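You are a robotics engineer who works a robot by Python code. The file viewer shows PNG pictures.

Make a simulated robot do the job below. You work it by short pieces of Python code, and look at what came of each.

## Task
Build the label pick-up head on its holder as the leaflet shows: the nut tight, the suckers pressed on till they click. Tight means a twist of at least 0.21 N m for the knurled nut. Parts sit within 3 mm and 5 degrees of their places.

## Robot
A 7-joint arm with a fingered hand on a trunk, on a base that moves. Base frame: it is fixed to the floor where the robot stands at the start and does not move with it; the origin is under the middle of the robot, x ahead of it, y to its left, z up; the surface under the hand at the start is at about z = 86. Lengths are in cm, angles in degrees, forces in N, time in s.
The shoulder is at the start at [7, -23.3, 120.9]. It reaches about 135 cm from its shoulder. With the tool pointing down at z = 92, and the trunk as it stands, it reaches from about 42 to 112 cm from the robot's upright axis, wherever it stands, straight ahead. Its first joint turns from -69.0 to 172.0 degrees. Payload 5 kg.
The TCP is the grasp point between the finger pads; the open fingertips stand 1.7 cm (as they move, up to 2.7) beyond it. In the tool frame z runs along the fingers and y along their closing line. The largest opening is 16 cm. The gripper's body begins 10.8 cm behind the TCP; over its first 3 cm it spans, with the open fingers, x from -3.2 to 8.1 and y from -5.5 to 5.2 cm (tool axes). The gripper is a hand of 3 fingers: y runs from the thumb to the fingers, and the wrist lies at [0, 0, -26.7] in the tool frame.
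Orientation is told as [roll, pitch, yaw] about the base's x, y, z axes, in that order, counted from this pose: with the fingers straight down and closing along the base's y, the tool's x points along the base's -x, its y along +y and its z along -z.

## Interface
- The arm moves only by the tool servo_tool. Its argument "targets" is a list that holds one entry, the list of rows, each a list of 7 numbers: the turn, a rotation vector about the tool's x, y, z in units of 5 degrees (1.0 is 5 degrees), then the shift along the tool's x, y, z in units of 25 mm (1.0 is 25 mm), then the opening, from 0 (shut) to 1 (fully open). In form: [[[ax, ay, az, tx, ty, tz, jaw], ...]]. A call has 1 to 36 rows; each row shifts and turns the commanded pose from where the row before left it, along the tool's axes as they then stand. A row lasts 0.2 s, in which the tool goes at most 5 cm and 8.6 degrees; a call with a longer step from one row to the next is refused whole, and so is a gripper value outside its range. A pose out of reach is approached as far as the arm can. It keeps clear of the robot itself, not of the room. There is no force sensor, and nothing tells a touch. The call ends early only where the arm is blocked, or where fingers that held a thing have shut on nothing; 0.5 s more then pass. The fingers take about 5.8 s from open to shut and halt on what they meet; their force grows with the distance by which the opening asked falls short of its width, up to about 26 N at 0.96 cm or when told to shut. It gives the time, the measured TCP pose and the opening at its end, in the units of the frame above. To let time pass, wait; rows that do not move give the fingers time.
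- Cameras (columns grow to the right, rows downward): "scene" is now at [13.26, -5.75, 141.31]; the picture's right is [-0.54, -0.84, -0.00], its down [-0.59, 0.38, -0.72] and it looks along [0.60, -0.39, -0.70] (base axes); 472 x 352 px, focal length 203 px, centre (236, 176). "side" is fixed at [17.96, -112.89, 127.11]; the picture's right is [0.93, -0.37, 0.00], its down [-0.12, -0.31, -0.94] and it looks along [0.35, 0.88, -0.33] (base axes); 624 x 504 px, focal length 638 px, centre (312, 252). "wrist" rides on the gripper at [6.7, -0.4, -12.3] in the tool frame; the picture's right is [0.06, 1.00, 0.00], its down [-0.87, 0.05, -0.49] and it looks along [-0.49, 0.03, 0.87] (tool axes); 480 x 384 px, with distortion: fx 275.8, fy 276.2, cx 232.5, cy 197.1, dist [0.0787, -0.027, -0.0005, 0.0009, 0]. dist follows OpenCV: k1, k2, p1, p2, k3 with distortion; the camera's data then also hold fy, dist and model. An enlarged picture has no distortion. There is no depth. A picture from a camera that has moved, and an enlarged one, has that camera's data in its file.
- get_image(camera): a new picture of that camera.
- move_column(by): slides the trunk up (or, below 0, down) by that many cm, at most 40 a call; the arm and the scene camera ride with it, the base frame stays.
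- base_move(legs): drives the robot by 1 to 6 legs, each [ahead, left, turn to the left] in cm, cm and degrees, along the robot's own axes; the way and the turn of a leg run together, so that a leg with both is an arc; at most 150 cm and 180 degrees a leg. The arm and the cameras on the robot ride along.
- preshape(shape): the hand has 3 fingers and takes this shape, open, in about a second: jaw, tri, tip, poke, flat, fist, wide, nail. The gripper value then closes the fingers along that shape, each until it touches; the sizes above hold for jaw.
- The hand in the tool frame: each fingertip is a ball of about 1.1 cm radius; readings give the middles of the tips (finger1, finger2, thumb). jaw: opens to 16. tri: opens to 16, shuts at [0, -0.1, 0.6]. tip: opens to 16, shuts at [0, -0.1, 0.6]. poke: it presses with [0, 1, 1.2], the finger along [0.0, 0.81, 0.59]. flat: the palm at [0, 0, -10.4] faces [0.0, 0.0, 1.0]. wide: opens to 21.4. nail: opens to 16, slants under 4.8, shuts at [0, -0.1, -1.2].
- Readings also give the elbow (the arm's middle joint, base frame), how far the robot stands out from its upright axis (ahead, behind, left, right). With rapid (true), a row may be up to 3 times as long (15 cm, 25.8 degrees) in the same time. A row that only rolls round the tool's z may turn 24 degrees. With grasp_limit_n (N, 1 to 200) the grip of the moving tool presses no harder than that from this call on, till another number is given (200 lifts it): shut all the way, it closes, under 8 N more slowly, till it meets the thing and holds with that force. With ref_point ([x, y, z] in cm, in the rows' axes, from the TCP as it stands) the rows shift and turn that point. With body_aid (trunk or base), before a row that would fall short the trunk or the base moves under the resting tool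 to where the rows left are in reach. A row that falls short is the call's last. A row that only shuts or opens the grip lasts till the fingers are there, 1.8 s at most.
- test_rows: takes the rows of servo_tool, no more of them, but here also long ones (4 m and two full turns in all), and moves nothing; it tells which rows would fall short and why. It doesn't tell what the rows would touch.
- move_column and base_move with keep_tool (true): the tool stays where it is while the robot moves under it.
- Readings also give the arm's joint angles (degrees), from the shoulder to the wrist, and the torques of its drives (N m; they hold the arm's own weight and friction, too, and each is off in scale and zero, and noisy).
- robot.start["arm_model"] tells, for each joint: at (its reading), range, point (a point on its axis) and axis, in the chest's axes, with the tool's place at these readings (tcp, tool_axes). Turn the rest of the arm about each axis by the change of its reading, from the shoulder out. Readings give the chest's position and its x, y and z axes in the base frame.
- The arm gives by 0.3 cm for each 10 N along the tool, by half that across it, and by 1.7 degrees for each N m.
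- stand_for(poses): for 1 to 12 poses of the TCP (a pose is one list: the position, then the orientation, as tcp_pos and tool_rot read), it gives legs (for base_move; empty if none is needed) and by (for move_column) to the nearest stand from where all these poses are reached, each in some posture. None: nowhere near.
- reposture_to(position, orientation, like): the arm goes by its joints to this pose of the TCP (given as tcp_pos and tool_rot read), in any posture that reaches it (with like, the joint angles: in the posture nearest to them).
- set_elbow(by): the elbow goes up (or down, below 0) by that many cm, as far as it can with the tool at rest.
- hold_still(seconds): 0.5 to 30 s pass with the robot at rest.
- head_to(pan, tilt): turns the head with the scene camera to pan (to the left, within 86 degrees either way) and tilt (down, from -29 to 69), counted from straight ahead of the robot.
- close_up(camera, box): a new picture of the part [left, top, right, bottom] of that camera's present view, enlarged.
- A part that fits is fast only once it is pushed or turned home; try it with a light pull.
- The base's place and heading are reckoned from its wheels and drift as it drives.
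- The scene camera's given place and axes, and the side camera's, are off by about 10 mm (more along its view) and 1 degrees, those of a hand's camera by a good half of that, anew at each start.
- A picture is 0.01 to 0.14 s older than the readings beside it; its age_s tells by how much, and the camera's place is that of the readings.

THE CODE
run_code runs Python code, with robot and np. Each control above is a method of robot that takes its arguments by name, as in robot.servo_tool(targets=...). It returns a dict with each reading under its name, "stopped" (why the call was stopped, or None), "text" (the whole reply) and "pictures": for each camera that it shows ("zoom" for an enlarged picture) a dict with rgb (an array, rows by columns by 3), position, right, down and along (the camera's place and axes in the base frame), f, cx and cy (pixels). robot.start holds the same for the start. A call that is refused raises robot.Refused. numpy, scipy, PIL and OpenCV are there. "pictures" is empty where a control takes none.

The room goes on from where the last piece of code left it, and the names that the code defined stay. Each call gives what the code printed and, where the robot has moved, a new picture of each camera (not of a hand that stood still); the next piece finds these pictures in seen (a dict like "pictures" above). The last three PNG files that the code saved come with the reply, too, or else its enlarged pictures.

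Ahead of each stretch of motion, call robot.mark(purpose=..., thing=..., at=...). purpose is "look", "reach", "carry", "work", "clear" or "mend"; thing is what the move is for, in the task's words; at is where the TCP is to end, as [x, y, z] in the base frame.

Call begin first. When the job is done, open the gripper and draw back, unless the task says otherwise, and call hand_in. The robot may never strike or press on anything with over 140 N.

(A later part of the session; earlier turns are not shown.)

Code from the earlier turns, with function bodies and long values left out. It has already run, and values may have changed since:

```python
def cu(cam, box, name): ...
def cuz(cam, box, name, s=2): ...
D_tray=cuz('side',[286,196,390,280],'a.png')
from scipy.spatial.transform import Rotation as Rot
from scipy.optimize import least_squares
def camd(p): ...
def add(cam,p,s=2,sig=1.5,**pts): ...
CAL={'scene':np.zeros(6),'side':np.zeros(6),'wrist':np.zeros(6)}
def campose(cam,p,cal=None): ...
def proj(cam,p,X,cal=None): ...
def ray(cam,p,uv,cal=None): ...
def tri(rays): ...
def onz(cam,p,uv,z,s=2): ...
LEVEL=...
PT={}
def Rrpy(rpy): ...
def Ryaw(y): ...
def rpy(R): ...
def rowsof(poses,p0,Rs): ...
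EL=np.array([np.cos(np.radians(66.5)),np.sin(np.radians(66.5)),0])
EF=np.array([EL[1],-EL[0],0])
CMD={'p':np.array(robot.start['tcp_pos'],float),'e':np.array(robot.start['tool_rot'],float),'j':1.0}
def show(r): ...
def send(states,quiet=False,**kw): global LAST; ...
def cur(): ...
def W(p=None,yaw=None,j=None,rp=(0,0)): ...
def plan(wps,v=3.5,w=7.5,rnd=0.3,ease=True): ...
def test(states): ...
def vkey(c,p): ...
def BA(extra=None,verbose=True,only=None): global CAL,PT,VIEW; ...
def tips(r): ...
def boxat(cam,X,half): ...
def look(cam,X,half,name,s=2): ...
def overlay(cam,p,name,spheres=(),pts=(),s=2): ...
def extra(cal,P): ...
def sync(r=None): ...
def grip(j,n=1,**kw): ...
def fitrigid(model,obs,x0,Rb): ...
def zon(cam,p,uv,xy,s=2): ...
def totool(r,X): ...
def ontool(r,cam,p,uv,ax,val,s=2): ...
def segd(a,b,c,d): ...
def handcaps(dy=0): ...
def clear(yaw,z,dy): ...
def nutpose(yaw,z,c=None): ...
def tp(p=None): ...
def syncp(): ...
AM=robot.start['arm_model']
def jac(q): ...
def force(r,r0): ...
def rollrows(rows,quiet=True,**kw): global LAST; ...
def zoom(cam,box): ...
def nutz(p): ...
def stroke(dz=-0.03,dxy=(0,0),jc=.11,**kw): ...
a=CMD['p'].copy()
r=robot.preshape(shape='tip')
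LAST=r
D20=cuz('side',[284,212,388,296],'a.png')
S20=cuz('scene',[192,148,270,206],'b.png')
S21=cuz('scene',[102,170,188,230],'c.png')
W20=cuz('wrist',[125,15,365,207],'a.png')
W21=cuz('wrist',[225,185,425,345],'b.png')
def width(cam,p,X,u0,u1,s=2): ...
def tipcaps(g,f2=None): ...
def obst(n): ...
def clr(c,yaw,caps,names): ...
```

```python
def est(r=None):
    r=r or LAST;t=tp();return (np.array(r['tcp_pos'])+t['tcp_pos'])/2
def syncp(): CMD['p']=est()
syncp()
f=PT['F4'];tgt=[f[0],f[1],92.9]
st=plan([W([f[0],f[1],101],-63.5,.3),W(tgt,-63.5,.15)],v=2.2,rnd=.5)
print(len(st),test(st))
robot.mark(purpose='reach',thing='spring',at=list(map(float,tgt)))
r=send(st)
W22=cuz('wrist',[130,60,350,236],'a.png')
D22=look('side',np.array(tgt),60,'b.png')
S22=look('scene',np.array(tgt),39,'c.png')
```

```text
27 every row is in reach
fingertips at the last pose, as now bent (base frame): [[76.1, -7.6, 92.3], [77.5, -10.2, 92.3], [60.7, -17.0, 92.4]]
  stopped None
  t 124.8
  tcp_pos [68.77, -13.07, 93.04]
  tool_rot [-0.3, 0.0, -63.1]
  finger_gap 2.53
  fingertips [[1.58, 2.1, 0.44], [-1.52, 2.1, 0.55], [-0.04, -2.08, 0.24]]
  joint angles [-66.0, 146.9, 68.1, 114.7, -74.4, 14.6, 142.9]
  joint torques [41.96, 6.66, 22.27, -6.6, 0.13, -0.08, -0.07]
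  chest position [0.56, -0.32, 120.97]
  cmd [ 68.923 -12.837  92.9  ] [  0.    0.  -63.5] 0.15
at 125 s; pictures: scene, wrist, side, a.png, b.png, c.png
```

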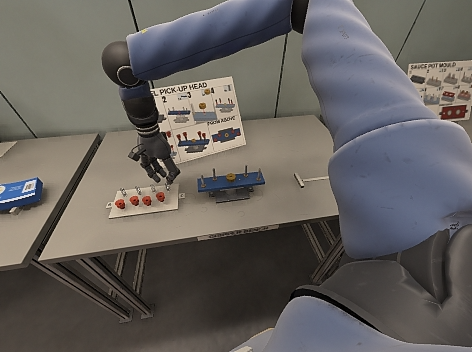

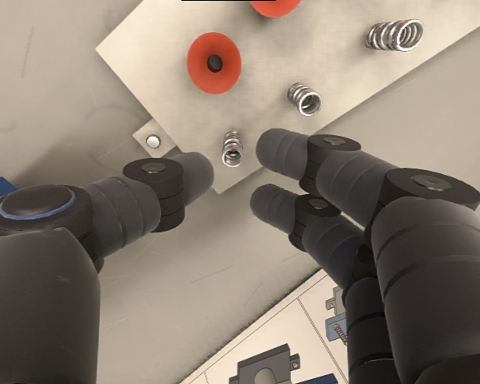

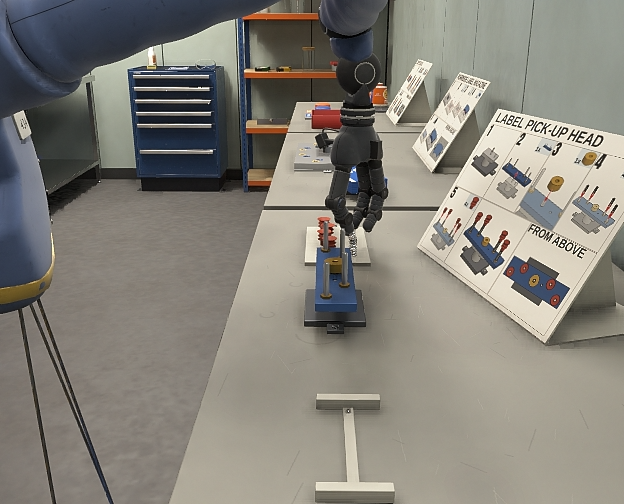

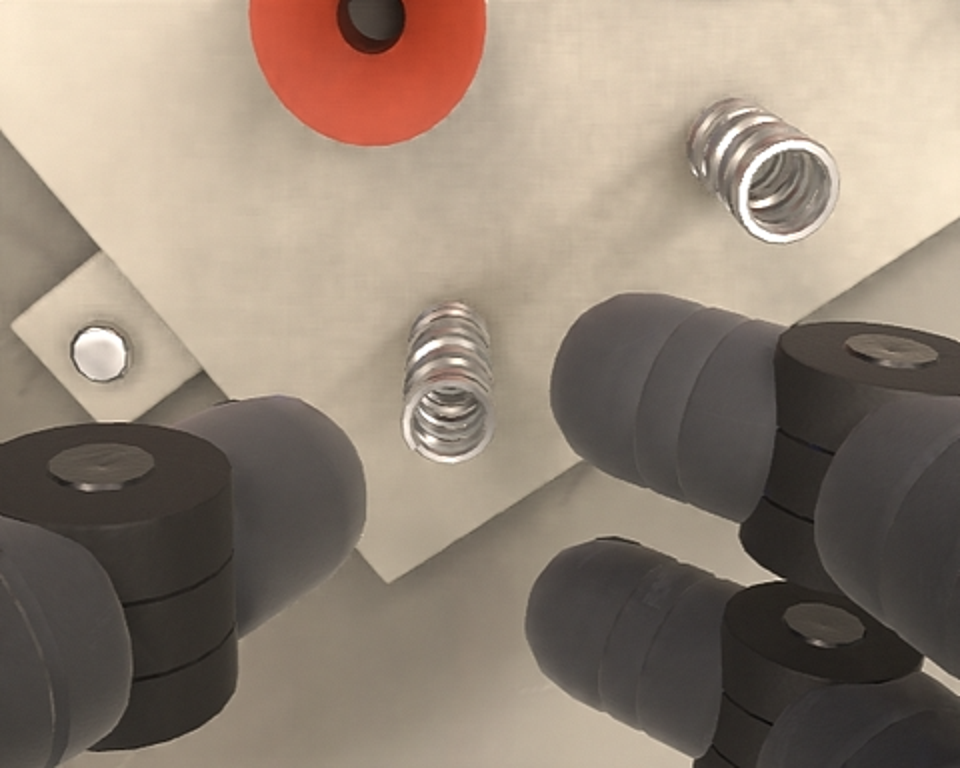

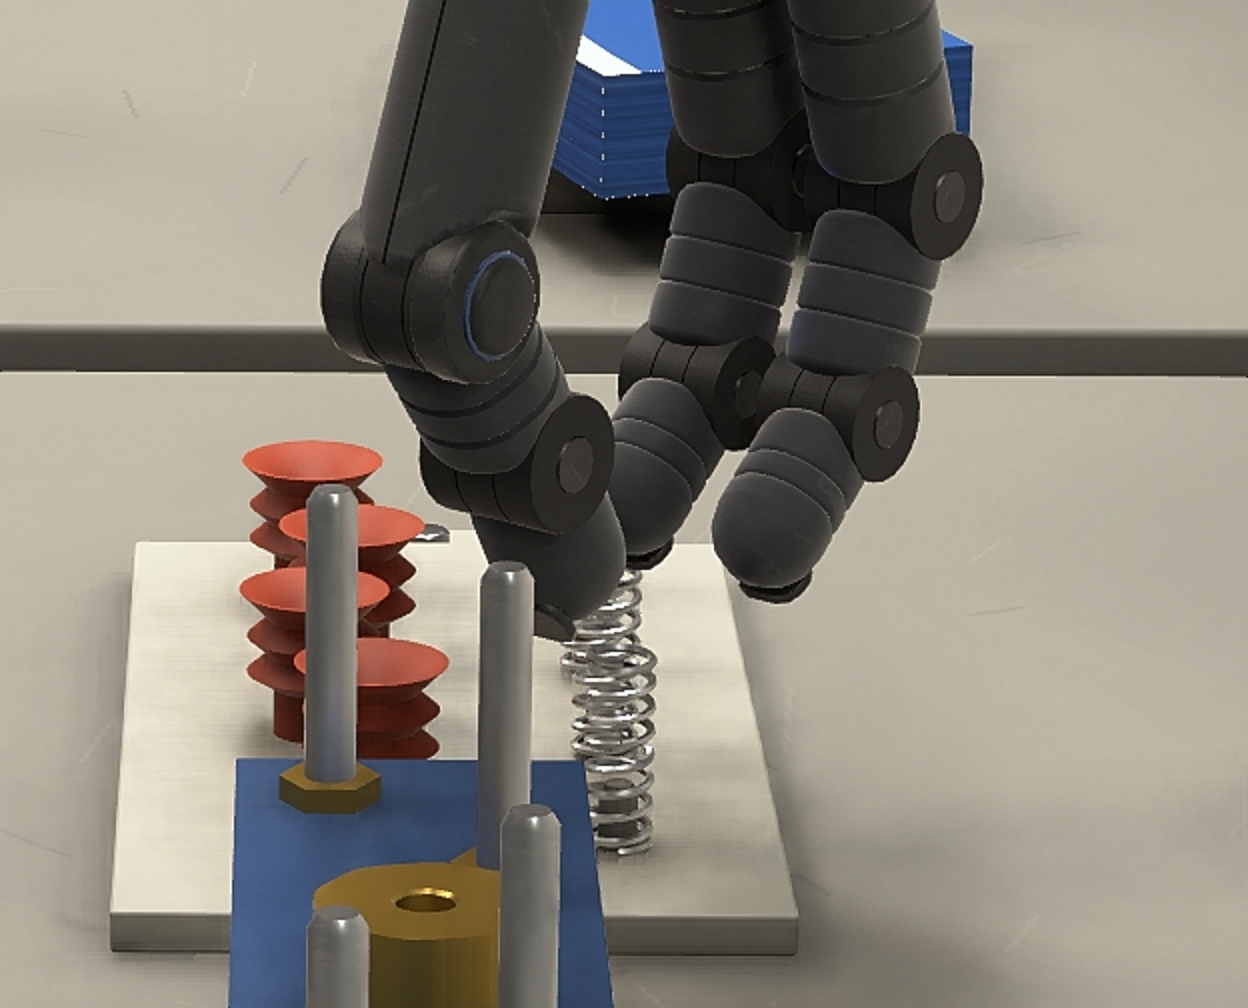

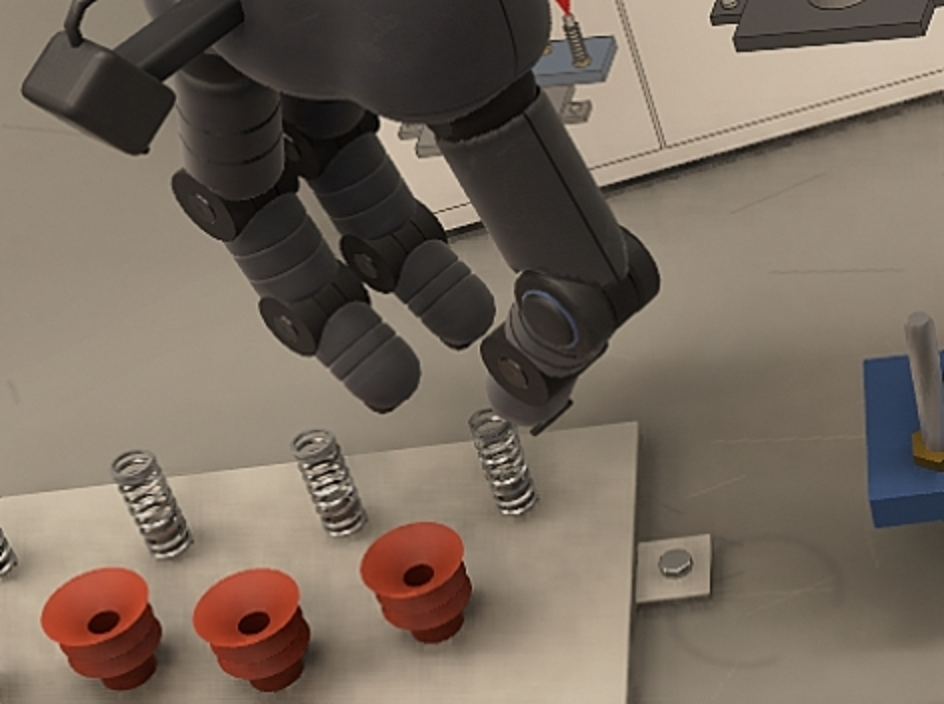

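```python
print(r['text'])
for n,yaw in (('F4',-63.5),('F3',-53.5),('F2',-63.5),('F1',-63.5),('F1',0),('K1',0),('K1',66.5),('K2',66.5),('K3',66.5),('K4',66.5)):
    X=PT[n];print(n,yaw,test([W([X[0],X[1],100],yaw),W([X[0],X[1],89.3],yaw)]).split('\n')[0])
poses=[[*map(float,PT[n][:2]),z,0,0,y] for n,z,y in (('F1',89.5,-63.5),('K1',89,66.5),('F4',89.5,-63.5),('R4',96,66.5),('R4',104,66.5),('R1',96,-63.5))]
print(robot.stand_for(poses=poses))
```

```text
t: 124.8
tcp_pos: [68.77, -13.07, 93.04]
tool_rot: [-0.3, 0.0, -63.1]
finger_gap: 2.53
shape: tip
fingertips: [[1.58, 2.1, 0.44], [-1.52, 2.1, 0.55], [-0.04, -2.08, 0.24]]
joint angles: [-66.0, 146.9, 68.1, 114.7, -74.4, 14.6, 142.9]
joint torques: [41.96, 6.66, 22.27, -6.6, 0.13, -0.08, -0.07]
elbow: [52.49, -51.17, 139.66]
joints allow a turn about the tool's z of: [30.0, -310.0]
trunk travel left (down, up): [-59.9, 34.1]
robot x, y, heading: [0.29, 0.07, 0.2]
stands out: [76.5, 28.0, 28.0, 60.6]
chest position: [0.56, -0.32, 120.97]
chest axes: [[1.0, 0.0, -0.0045], [0.0, 1.0, 0.0034], [0.0045, -0.0034, 1.0]]
head pan, tilt: [-32.7, 43.9]
F4 -63.5 would fall short: row 2 (row 2: joint 1, 2 at its end (1 is at the shoulder); short by 1.3 cm and 1.0 degrees; another posture of the arm reaches the last pose; with body_aid the robot looks for a place from which the rows are in reach)
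F3 -53.5 would fall short: row 1, 2 (row 1: joint 1, 2 at its end (1 is at the shoulder); short by 7.7 cm and 9.0 degrees; another posture of the arm reaches the last pose; with body_aid the robot looks for a place from which the rows are in reach)
F2 -63.5 would fall short: row 1, 2 (row 1: joint 1, 2 at its end (1 is at the shoulder); short by 12.0 cm and 0.0 degrees; another posture of the arm reaches the last pose; with body_aid the robot looks for a place from which the rows are in reach)
F1 -63.5 would fall short: row 1, 2 (row 1: joint 1, 2 at its end (1 is at the shoulder); short by 16.3 cm and 0.0 degrees; another posture of the arm reaches the last pose; with body_aid the robot looks for a place from which the rows are in reach)
F1 0 would fall short: row 1, 2 (row 1: joint 1, 2 at its end (1 is at the shoulder); short by 16.3 cm and 62.0 degrees; another posture of the arm reaches the last pose; with body_aid the robot looks for a place from which the rows are in reach)
K1 0 would fall short: row 1, 2 (row 1: joint 1, 2 at its end (1 is at the shoulder); short by 17.0 cm and 62.0 degrees; another posture of the arm reaches the last pose; with body_aid the robot looks for a place from which the rows are in reach)
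K1 66.5 would fall short: row 1, 2 (row 1: joint 1, 2 at its end (1 is at the shoulder); short by 16.8 cm and 125.0 degrees; another posture of the arm reaches the last pose; with body_aid the robot looks for a place from which the rows are in reach)
K2 66.5 would fall short: row 1, 2 (row 1: joint 1, 2 at its end (1 is at the shoulder); short by 12.8 cm and 122.0 degrees; another posture of the arm reaches the last pose; with body_aid the robot looks for a place from which the rows are in reach)
K3 66.5 would fall short: row 1, 2 (row 1: joint 1, 2 at its end (1 is at the shoulder); short by 9.9 cm and 117.0 degrees; another posture of the arm reaches the last pose; with body_aid the robot looks for a place from which the rows are in reach)
K4 66.5 would fall short: row 1, 2 (row 1: joint 1, 2 at its end (1 is at the shoulder); short by 2.8 cm and 40.0 degrees; another posture of the arm reaches the last pose; with body_aid the robot looks for a place from which the rows are in reach)
{'stopped': None, 'text': 'legs: []\nby: 0.0', 'legs': [], 'by': 0.0, 'pictures': {}}
at 125 s; pictures: scene, wrist, side
```

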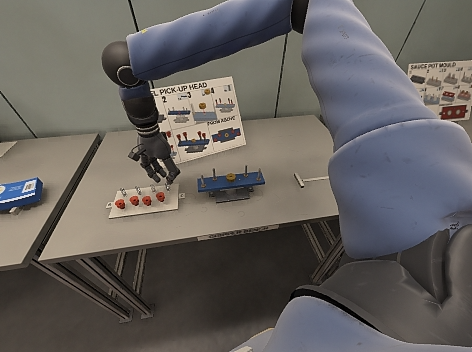

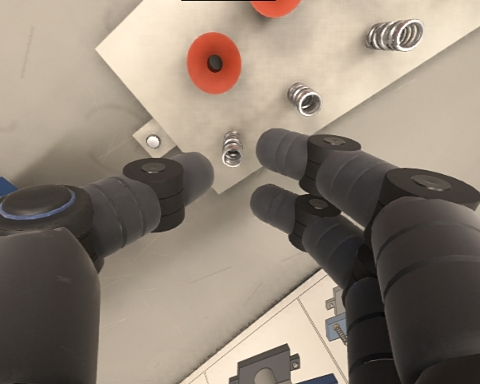

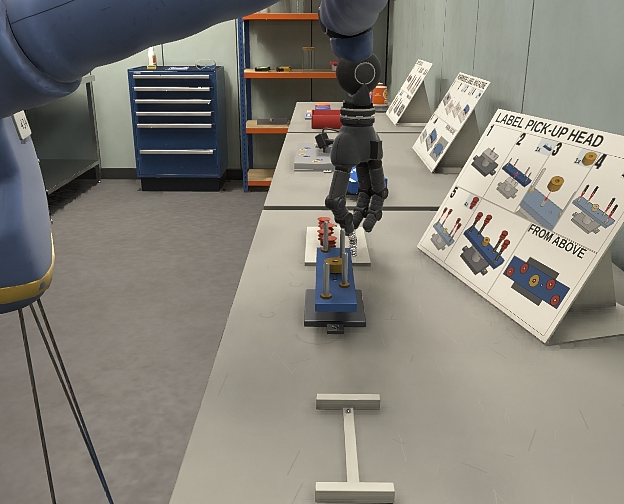

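```python
RNG=np.array(AM['range'])
def fk(q):
    P=np.array(AM['point'],float);A=np.array(AM['axis'],float);t=np.array(AM['tcp'],float);Rt=np.array(AM['tool_axes'],float).T
    for i in range(7):
        R=Rot.from_rotvec(A[i]/np.linalg.norm(A[i])*np.radians(q[i]-AM['at'][i])).as_matrix()
        P[i+1:]=P[i]+(P[i+1:]-P[i])@R.T;A[i+1:]=A[i+1:]@R.T;t=P[i]+R@(t-P[i]);Rt=R@Rt
    return t,Rt,P,A
def ikstep(q,p,R,n=30):
    q=np.array(q,float)
    for _ in range(n):
        t,Rt,P,A=fk(q);e=np.r_[(p-t)/50,Rot.from_matrix(R@Rt.T).as_rotvec()]
        Jm=np.vstack([np.cross(A,t-P).T/50,A.T])
        if np.linalg.norm(e)<1e-4: return q,Jm
        d=np.linalg.pinv(Jm,rcond=1e-3)@e;q+=np.degrees(d*min(1,.2/np.abs(d).max()))
    return None,None
def margin(q): return np.min(np.minimum(q-RNG[:,0],RNG[:,1]-q)[:6])
def best(p,R,q0):
    q,Jm=ikstep(q0,p,R)
    if q is None: return -99,None
    b=(margin(q),q)
    for sg in (1,-1):
        qq=q.copy();JJ=Jm;prev=sg*np.linalg.svd(Jm)[2][-1]
        for k in range(14):
            nn=np.linalg.svd(JJ)[2][-1];nn*=np.sign(nn@prev);prev=nn
            qq,JJ=ikstep(qq+5*nn,p,R)
            if qq is None: break
            if margin(qq)>b[0]: b=(margin(qq),qq)
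    return b
qn=np.array([-40,130,39,133,-63,15,55.])
for up,turn in ((0,0),(15,0),(30,0),(-15,0),(-30,0),(0,15),(0,20),(0,25),(-15,15),(10,20)):
    Rb=Rot.from_euler('z',turn,degrees=True).as_matrix();out=[]
    for n,z in (('F1',89.5),('K1',88.8),('K1',101),('R1',96),('R4',96),('R4',103)):
        p=Rb.T@(np.array([*PT[n][:2],z])-[.4,-.4,120.9+up]);m,q=best(p,Ryaw(0),qn);out.append(round(float(m)))
        if n=='K1' and z<90: qk=q
        if n=='R4' and z<100: qr=q
    print(up,turn,out,np.round(qk),np.round(qr))
```

```text
0 0 [-13, -14, -13, 12, 8, 9] [-78. 161.  78. 105. -79.   9.  85.] [-36. 115.  40. 136. -76.  15.  63.]
15 0 [-16, -17, -14, 5, 10, 9] [-83. 164.  65. 102. -66.   3.  85.] [-53. 116.  36. 134. -65.  -2.  62.]
30 0 [-22, -23, -18, -4, 6, 13] [-89. 169.  53.  95. -53.  -1.  83.] [-60. 140.   8. 127. -27. -10.  63.]
-15 0 [-13, -13, -15, 10, 12, 14] [-73. 160.  90. 103. -92.  17.  83.] [-12. 126.  27. 132. -72.  33.  60.]
-30 0 [-15, -15, -18, 5, 10, 5] [-60. 162.  88.  96. -95.  30.  77.] [ -1. 137.  24. 123. -74.  50.  51.]
0 15 [1, 1, 3, 7, -20, 0] [-65. 146.  60. 115. -67.  12.  78.] [ -55.   87.   74.  141. -104.   14.   47.]
0 20 [6, 5, 8, 5, -25, -33] [-61. 141.  54. 118. -65.  12.  75.] [ -58.   80.   81.  143. -109.   15.   41.]
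0 25 [11, 9, 12, 3, -28, -38] [-57. 136.  48. 121. -63.  12.  72.] [ -62.   73.   88.  144. -112.   16.   34.]
-15 15 [3, 3, 0, 11, 7, 11] [-60. 144.  73. 114. -81.  22.  75.] [ 21. 123.  -5. 137. -77.  34.  43.]
10 20 [2, 0, 6, 6, -12, -21] [-66. 145.  46. 117. -55.   6.  76.] [-72.  78.  76. 141. -96.   1.  40.]
at 125 s; pictures: none, as the robot has not moved
```

```python
qb=np.array([12.6,112.7,-27.3,127.2,-66.2,9.3,30])
for ah,lf,turn in ((0,0,22),(0,18,0),(0,22,0),(0,26,0),(0,10,12),(0,14,10)):
    Rb=Rot.from_euler('z',turn,degrees=True).as_matrix();out=[]
    for n,z in (('F1',89.5),('K1',88.8),('K1',101),('R1',96),('R4',96),('R4',103)):
        p=Rb.T@(np.array([*PT[n][:2],z])-[.4+ah,-.4+lf,120.9]);m,q=max((best(p,Ryaw(0),s) for s in (qn,qb)),key=lambda a:a[0]);out.append(round(float(m)))
        if n=='K1' and z<90: qk=q
        if n=='R4' and z<100: qr=q
    print(ah,lf,turn,out,np.round(qk),np.round(qr))
W23=cuz('wrist',[170,0,430,208],'a.png')
for n in ('K4','F4','F3','F2','tBR'): print(n,2*proj('wrist',W23,PT[n]))
```

```text
0 0 22 [8, 7, 9, 4, 1, 2] [-59. 139.  51. 120. -64.  12.  74.] [  4. 146. -40. 143. -30.  15.  38.]
0 18 0 [0, 0, 3, 18, 20, 20] [-65. 147.  60. 113. -67.  13.  77.] [ -6. 120.  -5. 124. -63.  18.  39.]
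0 22 0 [2, 3, 6, 20, 23, 20] [-62. 144.  55. 114. -65.  13.  74.] [ -4. 122. -11. 121. -61.  20.  34.]
0 26 0 [5, 6, 8, 22, 24, 21] [-60. 141.  52. 114. -64.  14.  71.] [ -3. 122. -15. 117. -60.  21.  29.]
0 10 12 [6, 5, 8, 10, 10, 11] [-60. 142.  52. 118. -63.  13.  75.] [ 25. 115. -28. 134. -73.  15.  35.]
0 14 10 [7, 7, 9, 12, 14, 15] [-59. 140.  52. 118. -64.  12.  74.] [ 18. 119. -28. 130. -67.  17.  32.]
K4 [188.224 238.65 ]
F4 [256.541 577.826]
F3 [544.141 383.685]
F2 [895.781 146.568]
tBR [198.279 715.557]
at 125 s; pictures: a.png
```

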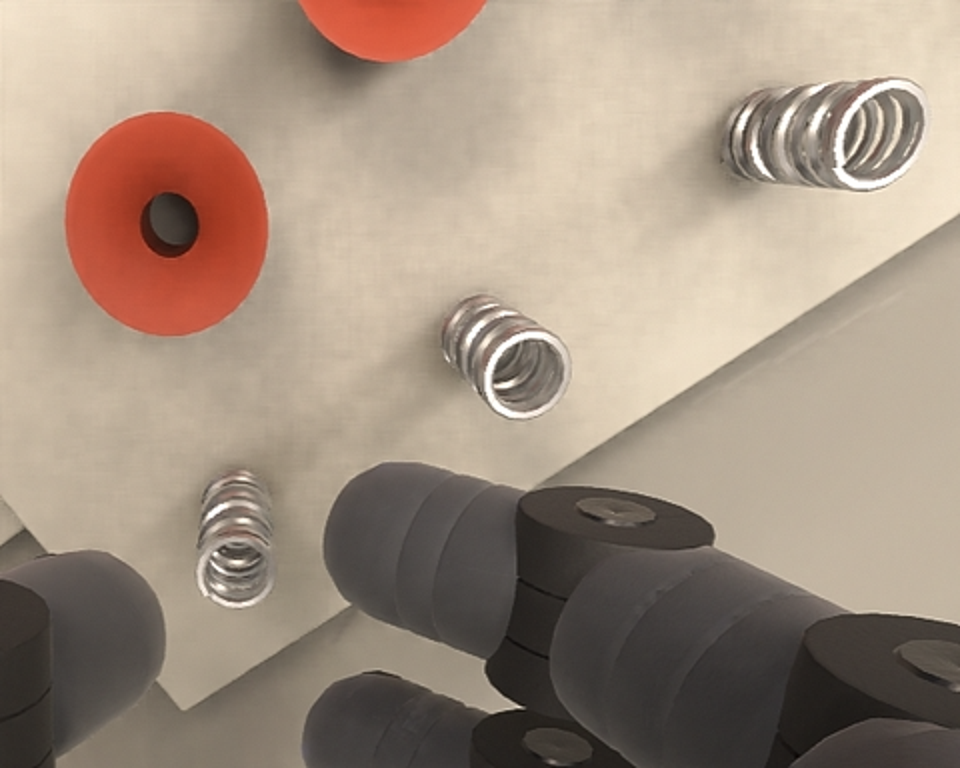

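```python
robot.mark(purpose='reach',thing='spring',at=[68.8,-13.0,93.0])
r=robot.base_move(legs=[[0,20,10]],keep_tool=True);LAST=r;print(r['text'])
W24=cuz('wrist',[170,0,430,208],'a.png')
for n in ('K4','F4','F3','F2','tBR'): print(n,2*proj('wrist',W24,PT[n]))
S24=look('scene',PT['K3'],43,'b.png')
for n in ('K1','K2','K3','K4','F1','F2','F3','F4','tBL','tBR','tFR','tFL'): print(n,2*proj('scene',S24,PT[n]))
S25=look('scene',PT['stud'],39,'c.png')
for n in ('R1','R2','R3','R4','scL','scR','pin'): print(n,2*proj('scene',S25,PT[n]))
```

```text
t: 129.3
tcp_pos: [68.73, -14.04, 92.97]
tool_rot: [-0.2, -0.3, -63.6]
finger_gap: 2.42
shape: tip
fingertips: [[1.55, 2.37, 0.61], [-1.49, 2.3, 0.57], [0.01, -2.32, 0.45]]
joint angles: [-58.0, 116.4, 59.6, 117.3, -83.0, 11.2, 123.9]
joint torques: [29.63, 27.94, 22.36, -5.35, 0.01, 0.05, 0.03]
elbow: [41.76, -46.64, 134.18]
trunk travel left (down, up): [-59.8, 34.2]
robot x, y, heading: [-1.57, 19.45, 9.8]
stands out: [71.5, 28.0, 28.0, 82.5]
chest position: [-1.06, 18.72, 120.78]
chest axes: [[0.9856, 0.1688, -0.0034], [-0.1688, 0.9856, 0.0055], [0.0043, -0.0049, 1.0]]
head pan, tilt: [-32.7, 43.9]
K4 [213.923 172.194]
F4 [284.3   529.687]
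F3 [584.351 321.024]
F2 [954.853  63.637]
tBR [218.826 682.668]
K1 [232.593 348.274]
K2 [359.836 334.104]
K3 [476.44  348.085]
K4 [600.191 328.417]
F1 [241.283 234.381]
F2 [378.691 233.551]
F3 [516.139 233.124]
F4 [652.977 232.639]
tBL [169.406 257.548]
tBR [738.799 255.988]
tFR [760.468 476.482]
tFL [126.331 477.947]
R1 [192.472 281.913]
R2 [310.938 229.488]
R3 [673.754 229.155]
R4 [835.566 281.63 ]
scL [207.887 511.201]
scR [646.923 509.954]
pin [559.403 387.766]
at 129 s; pictures: scene, wrist, side, a.png, b.png, c.png
```

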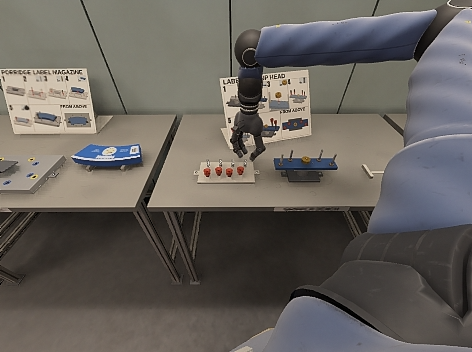

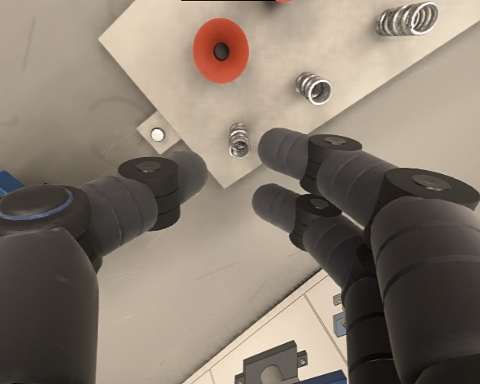

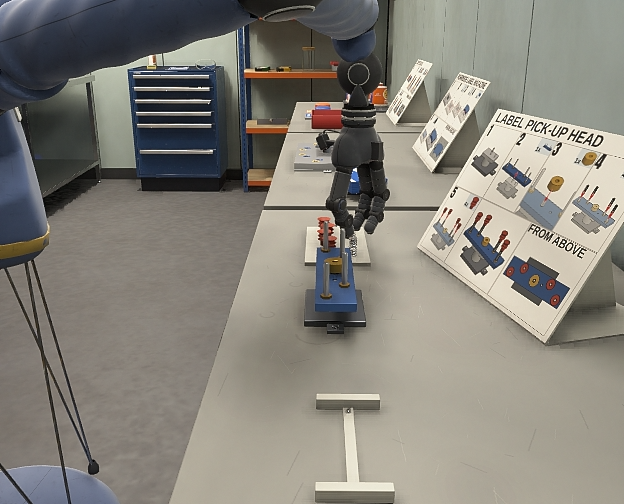

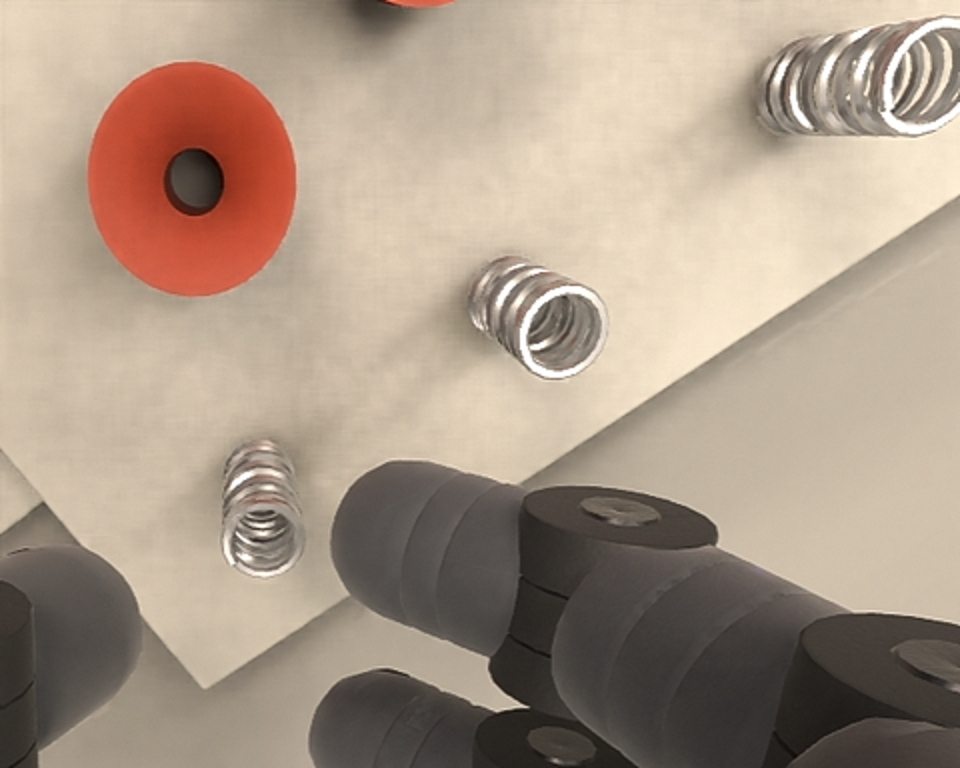

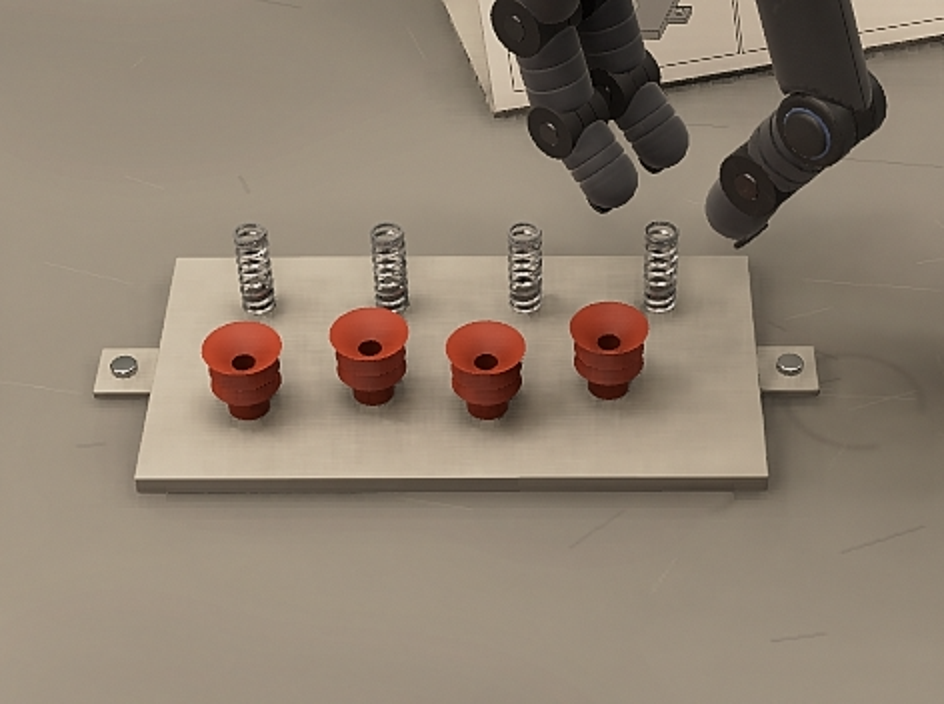

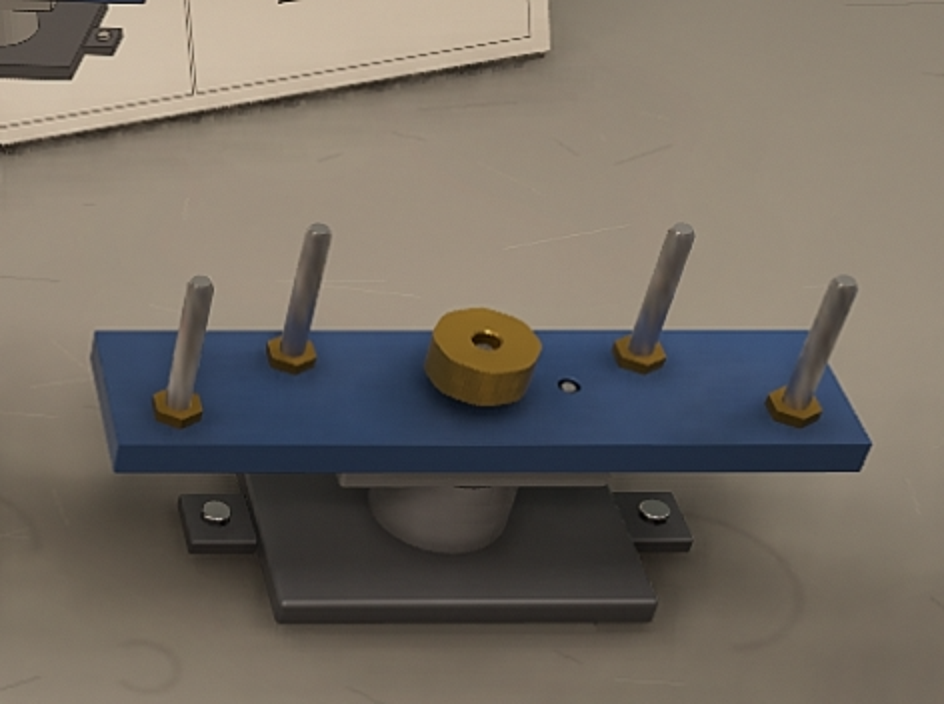

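```python
CAL1={k:v.copy() for k,v in CAL.items()}
ob=[(S24,n,uv) for n,uv in dict(K1=(242,348),K2=(369,334),K3=(486,348),K4=(609.5,328),tBL=(178,258),tBR=(748,256),tFR=(769,476),tFL=(135,478)).items()]
ob+=[(S25,n,uv) for n,uv in dict(R1=(200.5,281),R2=(319,228.5),R3=(682,228.5),R4=(844,281),scL=(215.5,510),scR=(655,509),pin=(567.5,387)).items()]
def res(x):
    cal=dict(CAL1,scene=x);return np.r_[np.concatenate([2*proj('scene',p,PT[n],cal)-uv for p,n,uv in ob]),(x-CAL1['scene'])/.4]
s=least_squares(res,CAL1['scene']);print(s.x,np.abs(s.fun).max());CAL['scene']=s.x
def locate(obs):
    """wrist obs [(pic,point,uv)] -> true TCP in the model's frame, and the offset from the picture's own pose"""
    def res(x):
        return np.r_[np.concatenate([(2*proj('wrist',p,(PT[n] if isinstance(n,str) else n)-x)-uv)/2 for p,n,uv in obs]),x/np.array([1,1,.15])]
    s=least_squares(res,np.zeros(3));t=tp(obs[0][0])
    print('offset',s.x,'res',np.round(2*s.fun[:-3],1));t['tcp_pos']=t['tcp_pos']+s.x;return t,s.x
print(locate([(W23,'K4',(167,224)),(W23,'F4',(236,569)),(W23,'F3',(525,373)),(W23,'F2',(880,134)),(W23,'tBR',(186,711))]))
t,off=locate([(W24,'K4',(192.5,181)),(W24,'F4',(263,537)),(W24,'F3',(561.5,331)),(W24,'tBR',(205,689))]);print(t)
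CMD['p']=t['tcp_pos'].copy();CMD['e']=np.array(t['tool_rot'])
for n,yaw in (('F4',-63.5),('F3',-53.5),('F1',-63.5),('K1',0),('R4',20),('R4',-113.5)):
    X=PT[n];print(n,yaw,test([W([X[0],X[1],102],yaw),W([X[0],X[1],X[2]-1.5],yaw)]).split('\n')[0])
```

```text
[-0.138 -0.269 -0.569  0.632  0.579  0.73 ] 1.3689910511590142
offset [ 0.332  0.008 -0.058] res [-0.3  2.3  1.8  0.5  1.1 -0.2 -0.8 -1.8 -2.2 -0.9]
({'tcp_pos': array([ 68.957, -12.977,  93.023]), 'tool_rot': array([ -0.408,   0.101, -63.187])}, array([ 0.332,  0.008, -0.058]))
offset [ 0.202  0.247 -0.025] res [-0.7  0.8  1.4  0.5  0.2 -0.9 -1.  -0.7]
{'tcp_pos': array([ 68.876, -13.653,  92.907]), 'tool_rot': array([ -0.277,  -0.072, -63.612])}
F4 -63.5 every row is in reach
F3 -53.5 every row is in reach
F1 -63.5 every row is in reach
K1 0 every row is in reach
R4 20 every row is in reach
R4 -113.5 every row is in reach
at 129 s; pictures: scene, wrist, side
```

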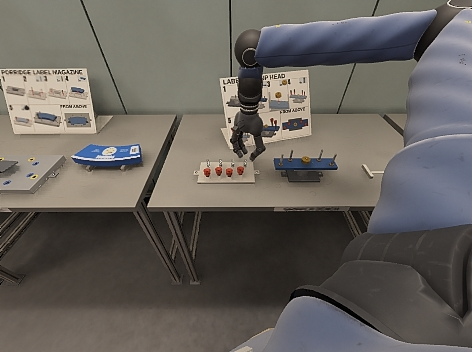

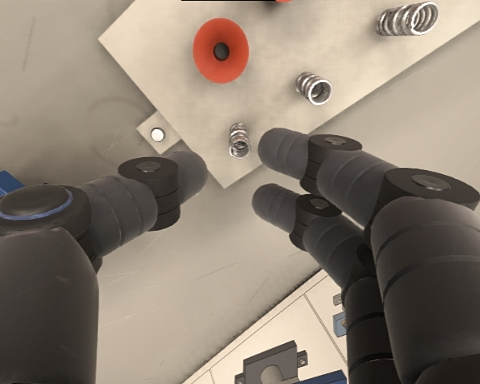

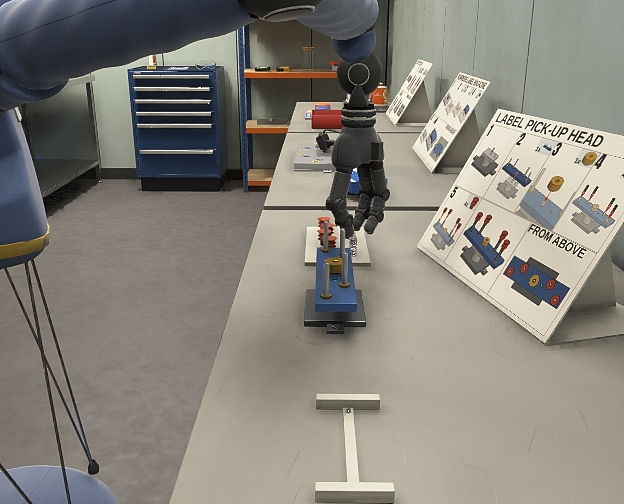

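```python
def caps3(g):
    y=g/2+1.1;caps=[]
    for sx in (1.5,-1.5):
        tip=np.array([sx,y,.6]);d=np.array([sx,y+2.15,-1.05]);p=np.array([sx,y+3.7,-5])
        caps+=[(tip,d,1.1),(d,p,1.2),(tip+[0,.3,.3],tip+[0,.8,.1],1.05),(d-[.45,0,0],d+[.45,0,0],1.2)]
    tip=np.array([0,-y-.1,.45]);d=np.array([0,-y-1.1,-1.76]);p=np.array([0,-y-3.4,-5.3])
    return caps+[(tip,d,1.25),(d,p,1.4),(tip+[0,-.3,.3],tip+[0,-.3,.3],1.1),(d-[.5,0,0],d+[.5,0,0],1.35)]
for yaw in np.arange(-123.5,110,10):
    out=[];o2=[]
    for i in (4,3,2,1):
        names=['K1','K2','K3','K4']+['F%d'%k for k in range(1,i)]
        c=PT['F%d'%i]-[0,0,.25]-Ryaw(yaw)@[0,.55,0]
        out.append(round(float(clr(c,yaw,caps3(1.4),names)),1))
        c=PT['R%d'%(5-i)]-[0,0,1.35]-Ryaw(yaw)@[0,.55,0]
        o2.append(round(float(clr(c,yaw,caps3(1.6),['R%d'%k for k in range(1,5) if k!=5-i])),1))
    print(yaw,'F4..1',out,'R1..4',o2)
```

```text
-123.5 F4..1 [-0.2, 0.4, -0.5, 0.3] R1..4 [-0.2, 1.1, 2.2, 1.1]
-113.5 F4..1 [0.1, 0.5, -0.5, 0.2] R1..4 [0.5, 1.7, 1.6, 0.4]
-103.5 F4..1 [0.5, 0.5, -0.2, 0.2] R1..4 [1.2, 2.3, 1.0, -0.3]
-93.5 F4..1 [0.9, 0.3, 0.0, 0.4] R1..4 [1.5, 2.2, 0.4, -0.9]
-83.5 F4..1 [0.9, 0.2, 0.4, 0.8] R1..4 [1.7, 1.9, -0.2, -1.0]
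-73.5 F4..1 [0.3, 0.1, 0.3, 1.1] R1..4 [2.1, 1.6, -0.6, -0.9]
-63.5 F4..1 [-0.1, -0.1, -0.1, 1.3] R1..4 [2.4, 1.3, -0.7, -0.5]
-53.5 F4..1 [-0.3, -0.3, -0.3, 1.4] R1..4 [2.0, 0.8, -0.8, -0.4]
-43.5 F4..1 [-0.1, -0.1, -0.1, 1.6] R1..4 [1.4, 0.1, -0.7, -0.8]
-33.5 F4..1 [0.0, 0.1, 0.0, 1.9] R1..4 [0.8, -0.6, -0.3, -1.0]
-23.5 F4..1 [0.3, 0.3, 0.4, 1.6] R1..4 [0.2, -1.0, 0.2, -1.0]
-13.5 F4..1 [0.0, 0.0, 0.0, 1.4] R1..4 [-0.4, -1.0, 0.8, -0.5]
-3.5 F4..1 [-0.2, -0.1, -0.1, 1.1] R1..4 [-0.7, -0.7, 1.5, 0.2]
6.5 F4..1 [-0.3, -0.3, -0.3, 0.8] R1..4 [-0.8, -0.3, 2.1, 0.9]
16.5 F4..1 [-0.1, -0.1, -0.2, 0.6] R1..4 [-0.7, -0.5, 2.4, 1.3]
26.5 F4..1 [0.1, 0.4, -0.3, 0.3] R1..4 [-0.5, -1.0, 2.0, 1.6]
36.5 F4..1 [0.3, 0.4, -0.1, 0.3] R1..4 [-0.1, -1.1, 1.7, 1.9]
46.5 F4..1 [0.3, 0.5, -0.0, 0.3] R1..4 [0.5, -0.8, 1.4, 2.3]
56.5 F4..1 [0.0, 0.4, 0.2, 0.4] R1..4 [1.1, -0.2, 1.1, 2.2]
66.5 F4..1 [-0.1, 0.3, 0.2, 0.5] R1..4 [1.7, 0.5, 0.4, 1.6]
76.5 F4..1 [-0.1, 0.2, -0.0, 0.4] R1..4 [2.3, 1.2, -0.3, 1.0]
86.5 F4..1 [-0.1, 0.3, -0.2, 0.3] R1..4 [2.2, 1.5, -0.9, 0.4]
96.5 F4..1 [0.1, 0.4, -0.3, 0.2] R1..4 [1.9, 1.7, -1.0, -0.2]
106.5 F4..1 [0.4, 0.4, -0.2, 0.3] R1..4 [1.6, 2.1, -0.9, -0.6]
at 129 s; pictures: none, as the robot has not moved
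```

```python
SY=0.55
def at(X,yaw,z,off):
    p=np.array(X,float)-Ryaw(yaw)@np.array([off[0],off[1],0]);p[2]=z;return p
g=at(PT['F4'],-88.5,89.95,(0,SY))
robot.mark(purpose='reach',thing='spring',at=list(map(float,g)))
r=send(plan([W(g+[0,0,2.3],-88.5,.13),W(g,-88.5,.11)],v=0.8))
BOXW=[172,125,292,221]
W26=cuz('wrist',BOXW,'a.png')
S26=look('scene',PT['F4'],39,'b.png')
print(2*proj('wrist',W26,PT['F4']-off))
```

```text
stopped None
  t 131.2
  tcp_pos [68.1, -13.17, 89.8]
  tool_rot [-0.1, 0.0, -88.4]
  finger_gap 1.93
  fingertips [[1.51, 1.88, 0.56], [-1.52, 2.02, 0.58], [-0.06, -2.05, 0.54]]
  joint angles [-46.1, 122.6, 37.7, 119.2, -68.0, 12.6, 152.0]
  joint torques [30.4, 34.0, 20.4, -6.78, 0.05, -0.1, -0.06]
  chest position [-1.07, 18.76, 120.83]
  cmd [ 68.374 -12.851  89.95 ] [  0.    0.  -88.5] 0.11
[567.622 470.884]
at 131 s; pictures: scene, wrist, side, a.png, b.png
```

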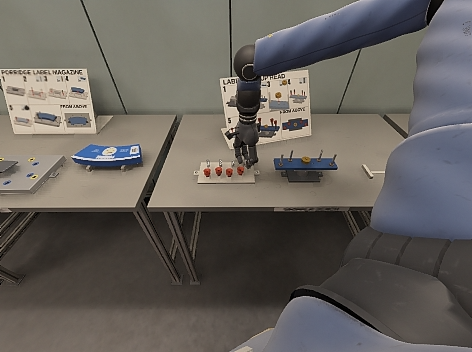

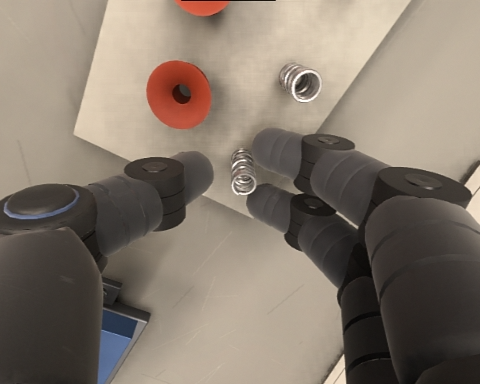

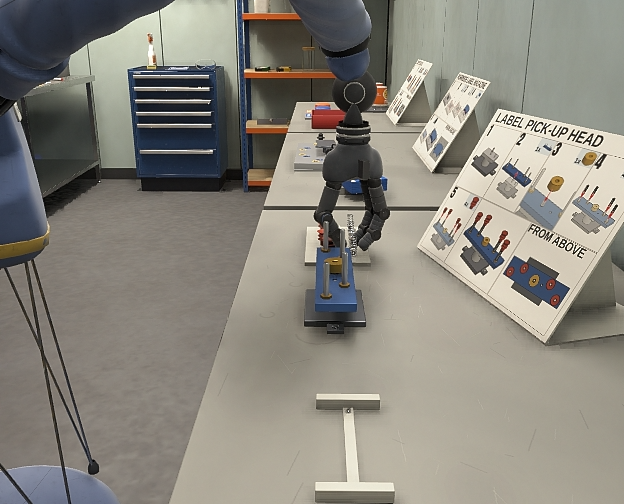

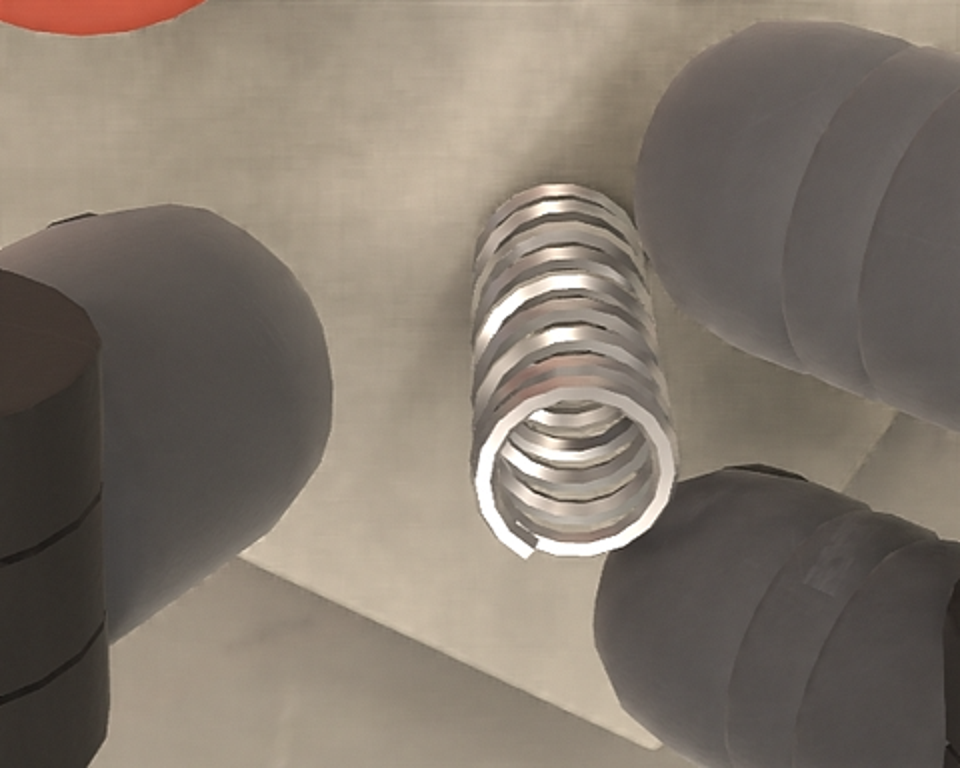

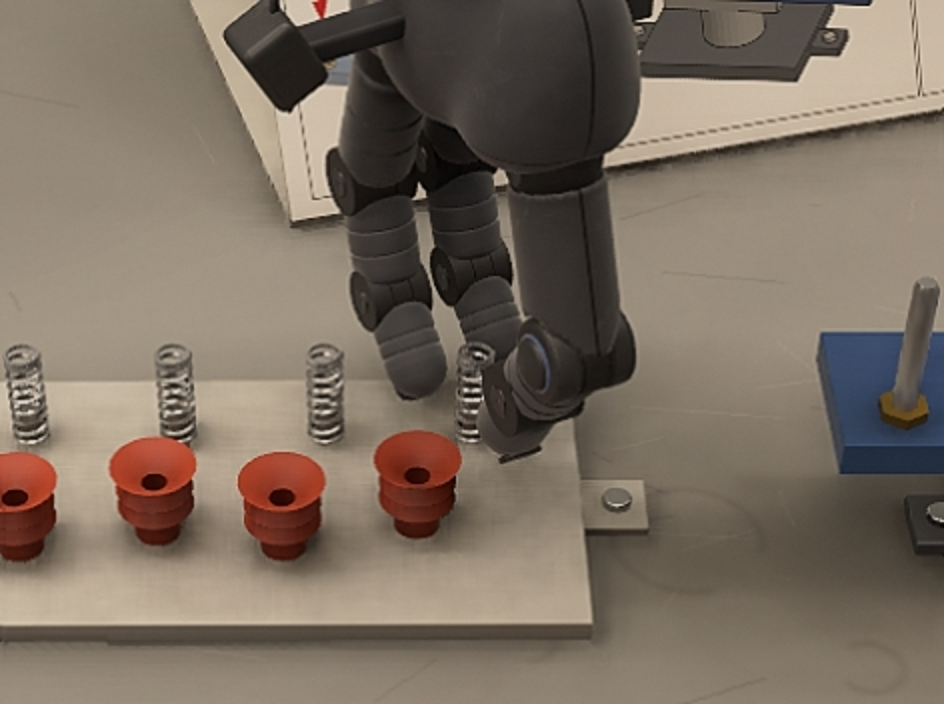

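```python
r=grip(0.0,grasp_limit_n=4)
W27=cuz('wrist',BOXW,'a.png')
S27=look('scene',PT['F4'],39,'b.png')
D27=look('side',PT['F4'],52,'c.png')
```

```text
stopped None
  t 132.9
  tcp_pos [68.12, -13.19, 89.79]
  tool_rot [-0.1, 0.1, -88.4]
  finger_gap 0.0
  fingertips [[1.53, 0.59, 0.58], [-1.52, 1.03, 0.67], [-0.01, -1.0, 0.38]]
  joint angles [-46.1, 122.6, 37.8, 119.2, -68.0, 12.6, 151.9]
  joint torques [29.97, 33.41, 21.0, -6.14, -0.02, -0.05, 0.0]
  chest position [-1.06, 18.74, 120.83]
  cmd [ 68.374 -12.851  89.95 ] [  0.    0.  -88.5] 0.0
at 133 s; pictures: scene, wrist, side, a.png, b.png, c.png
```

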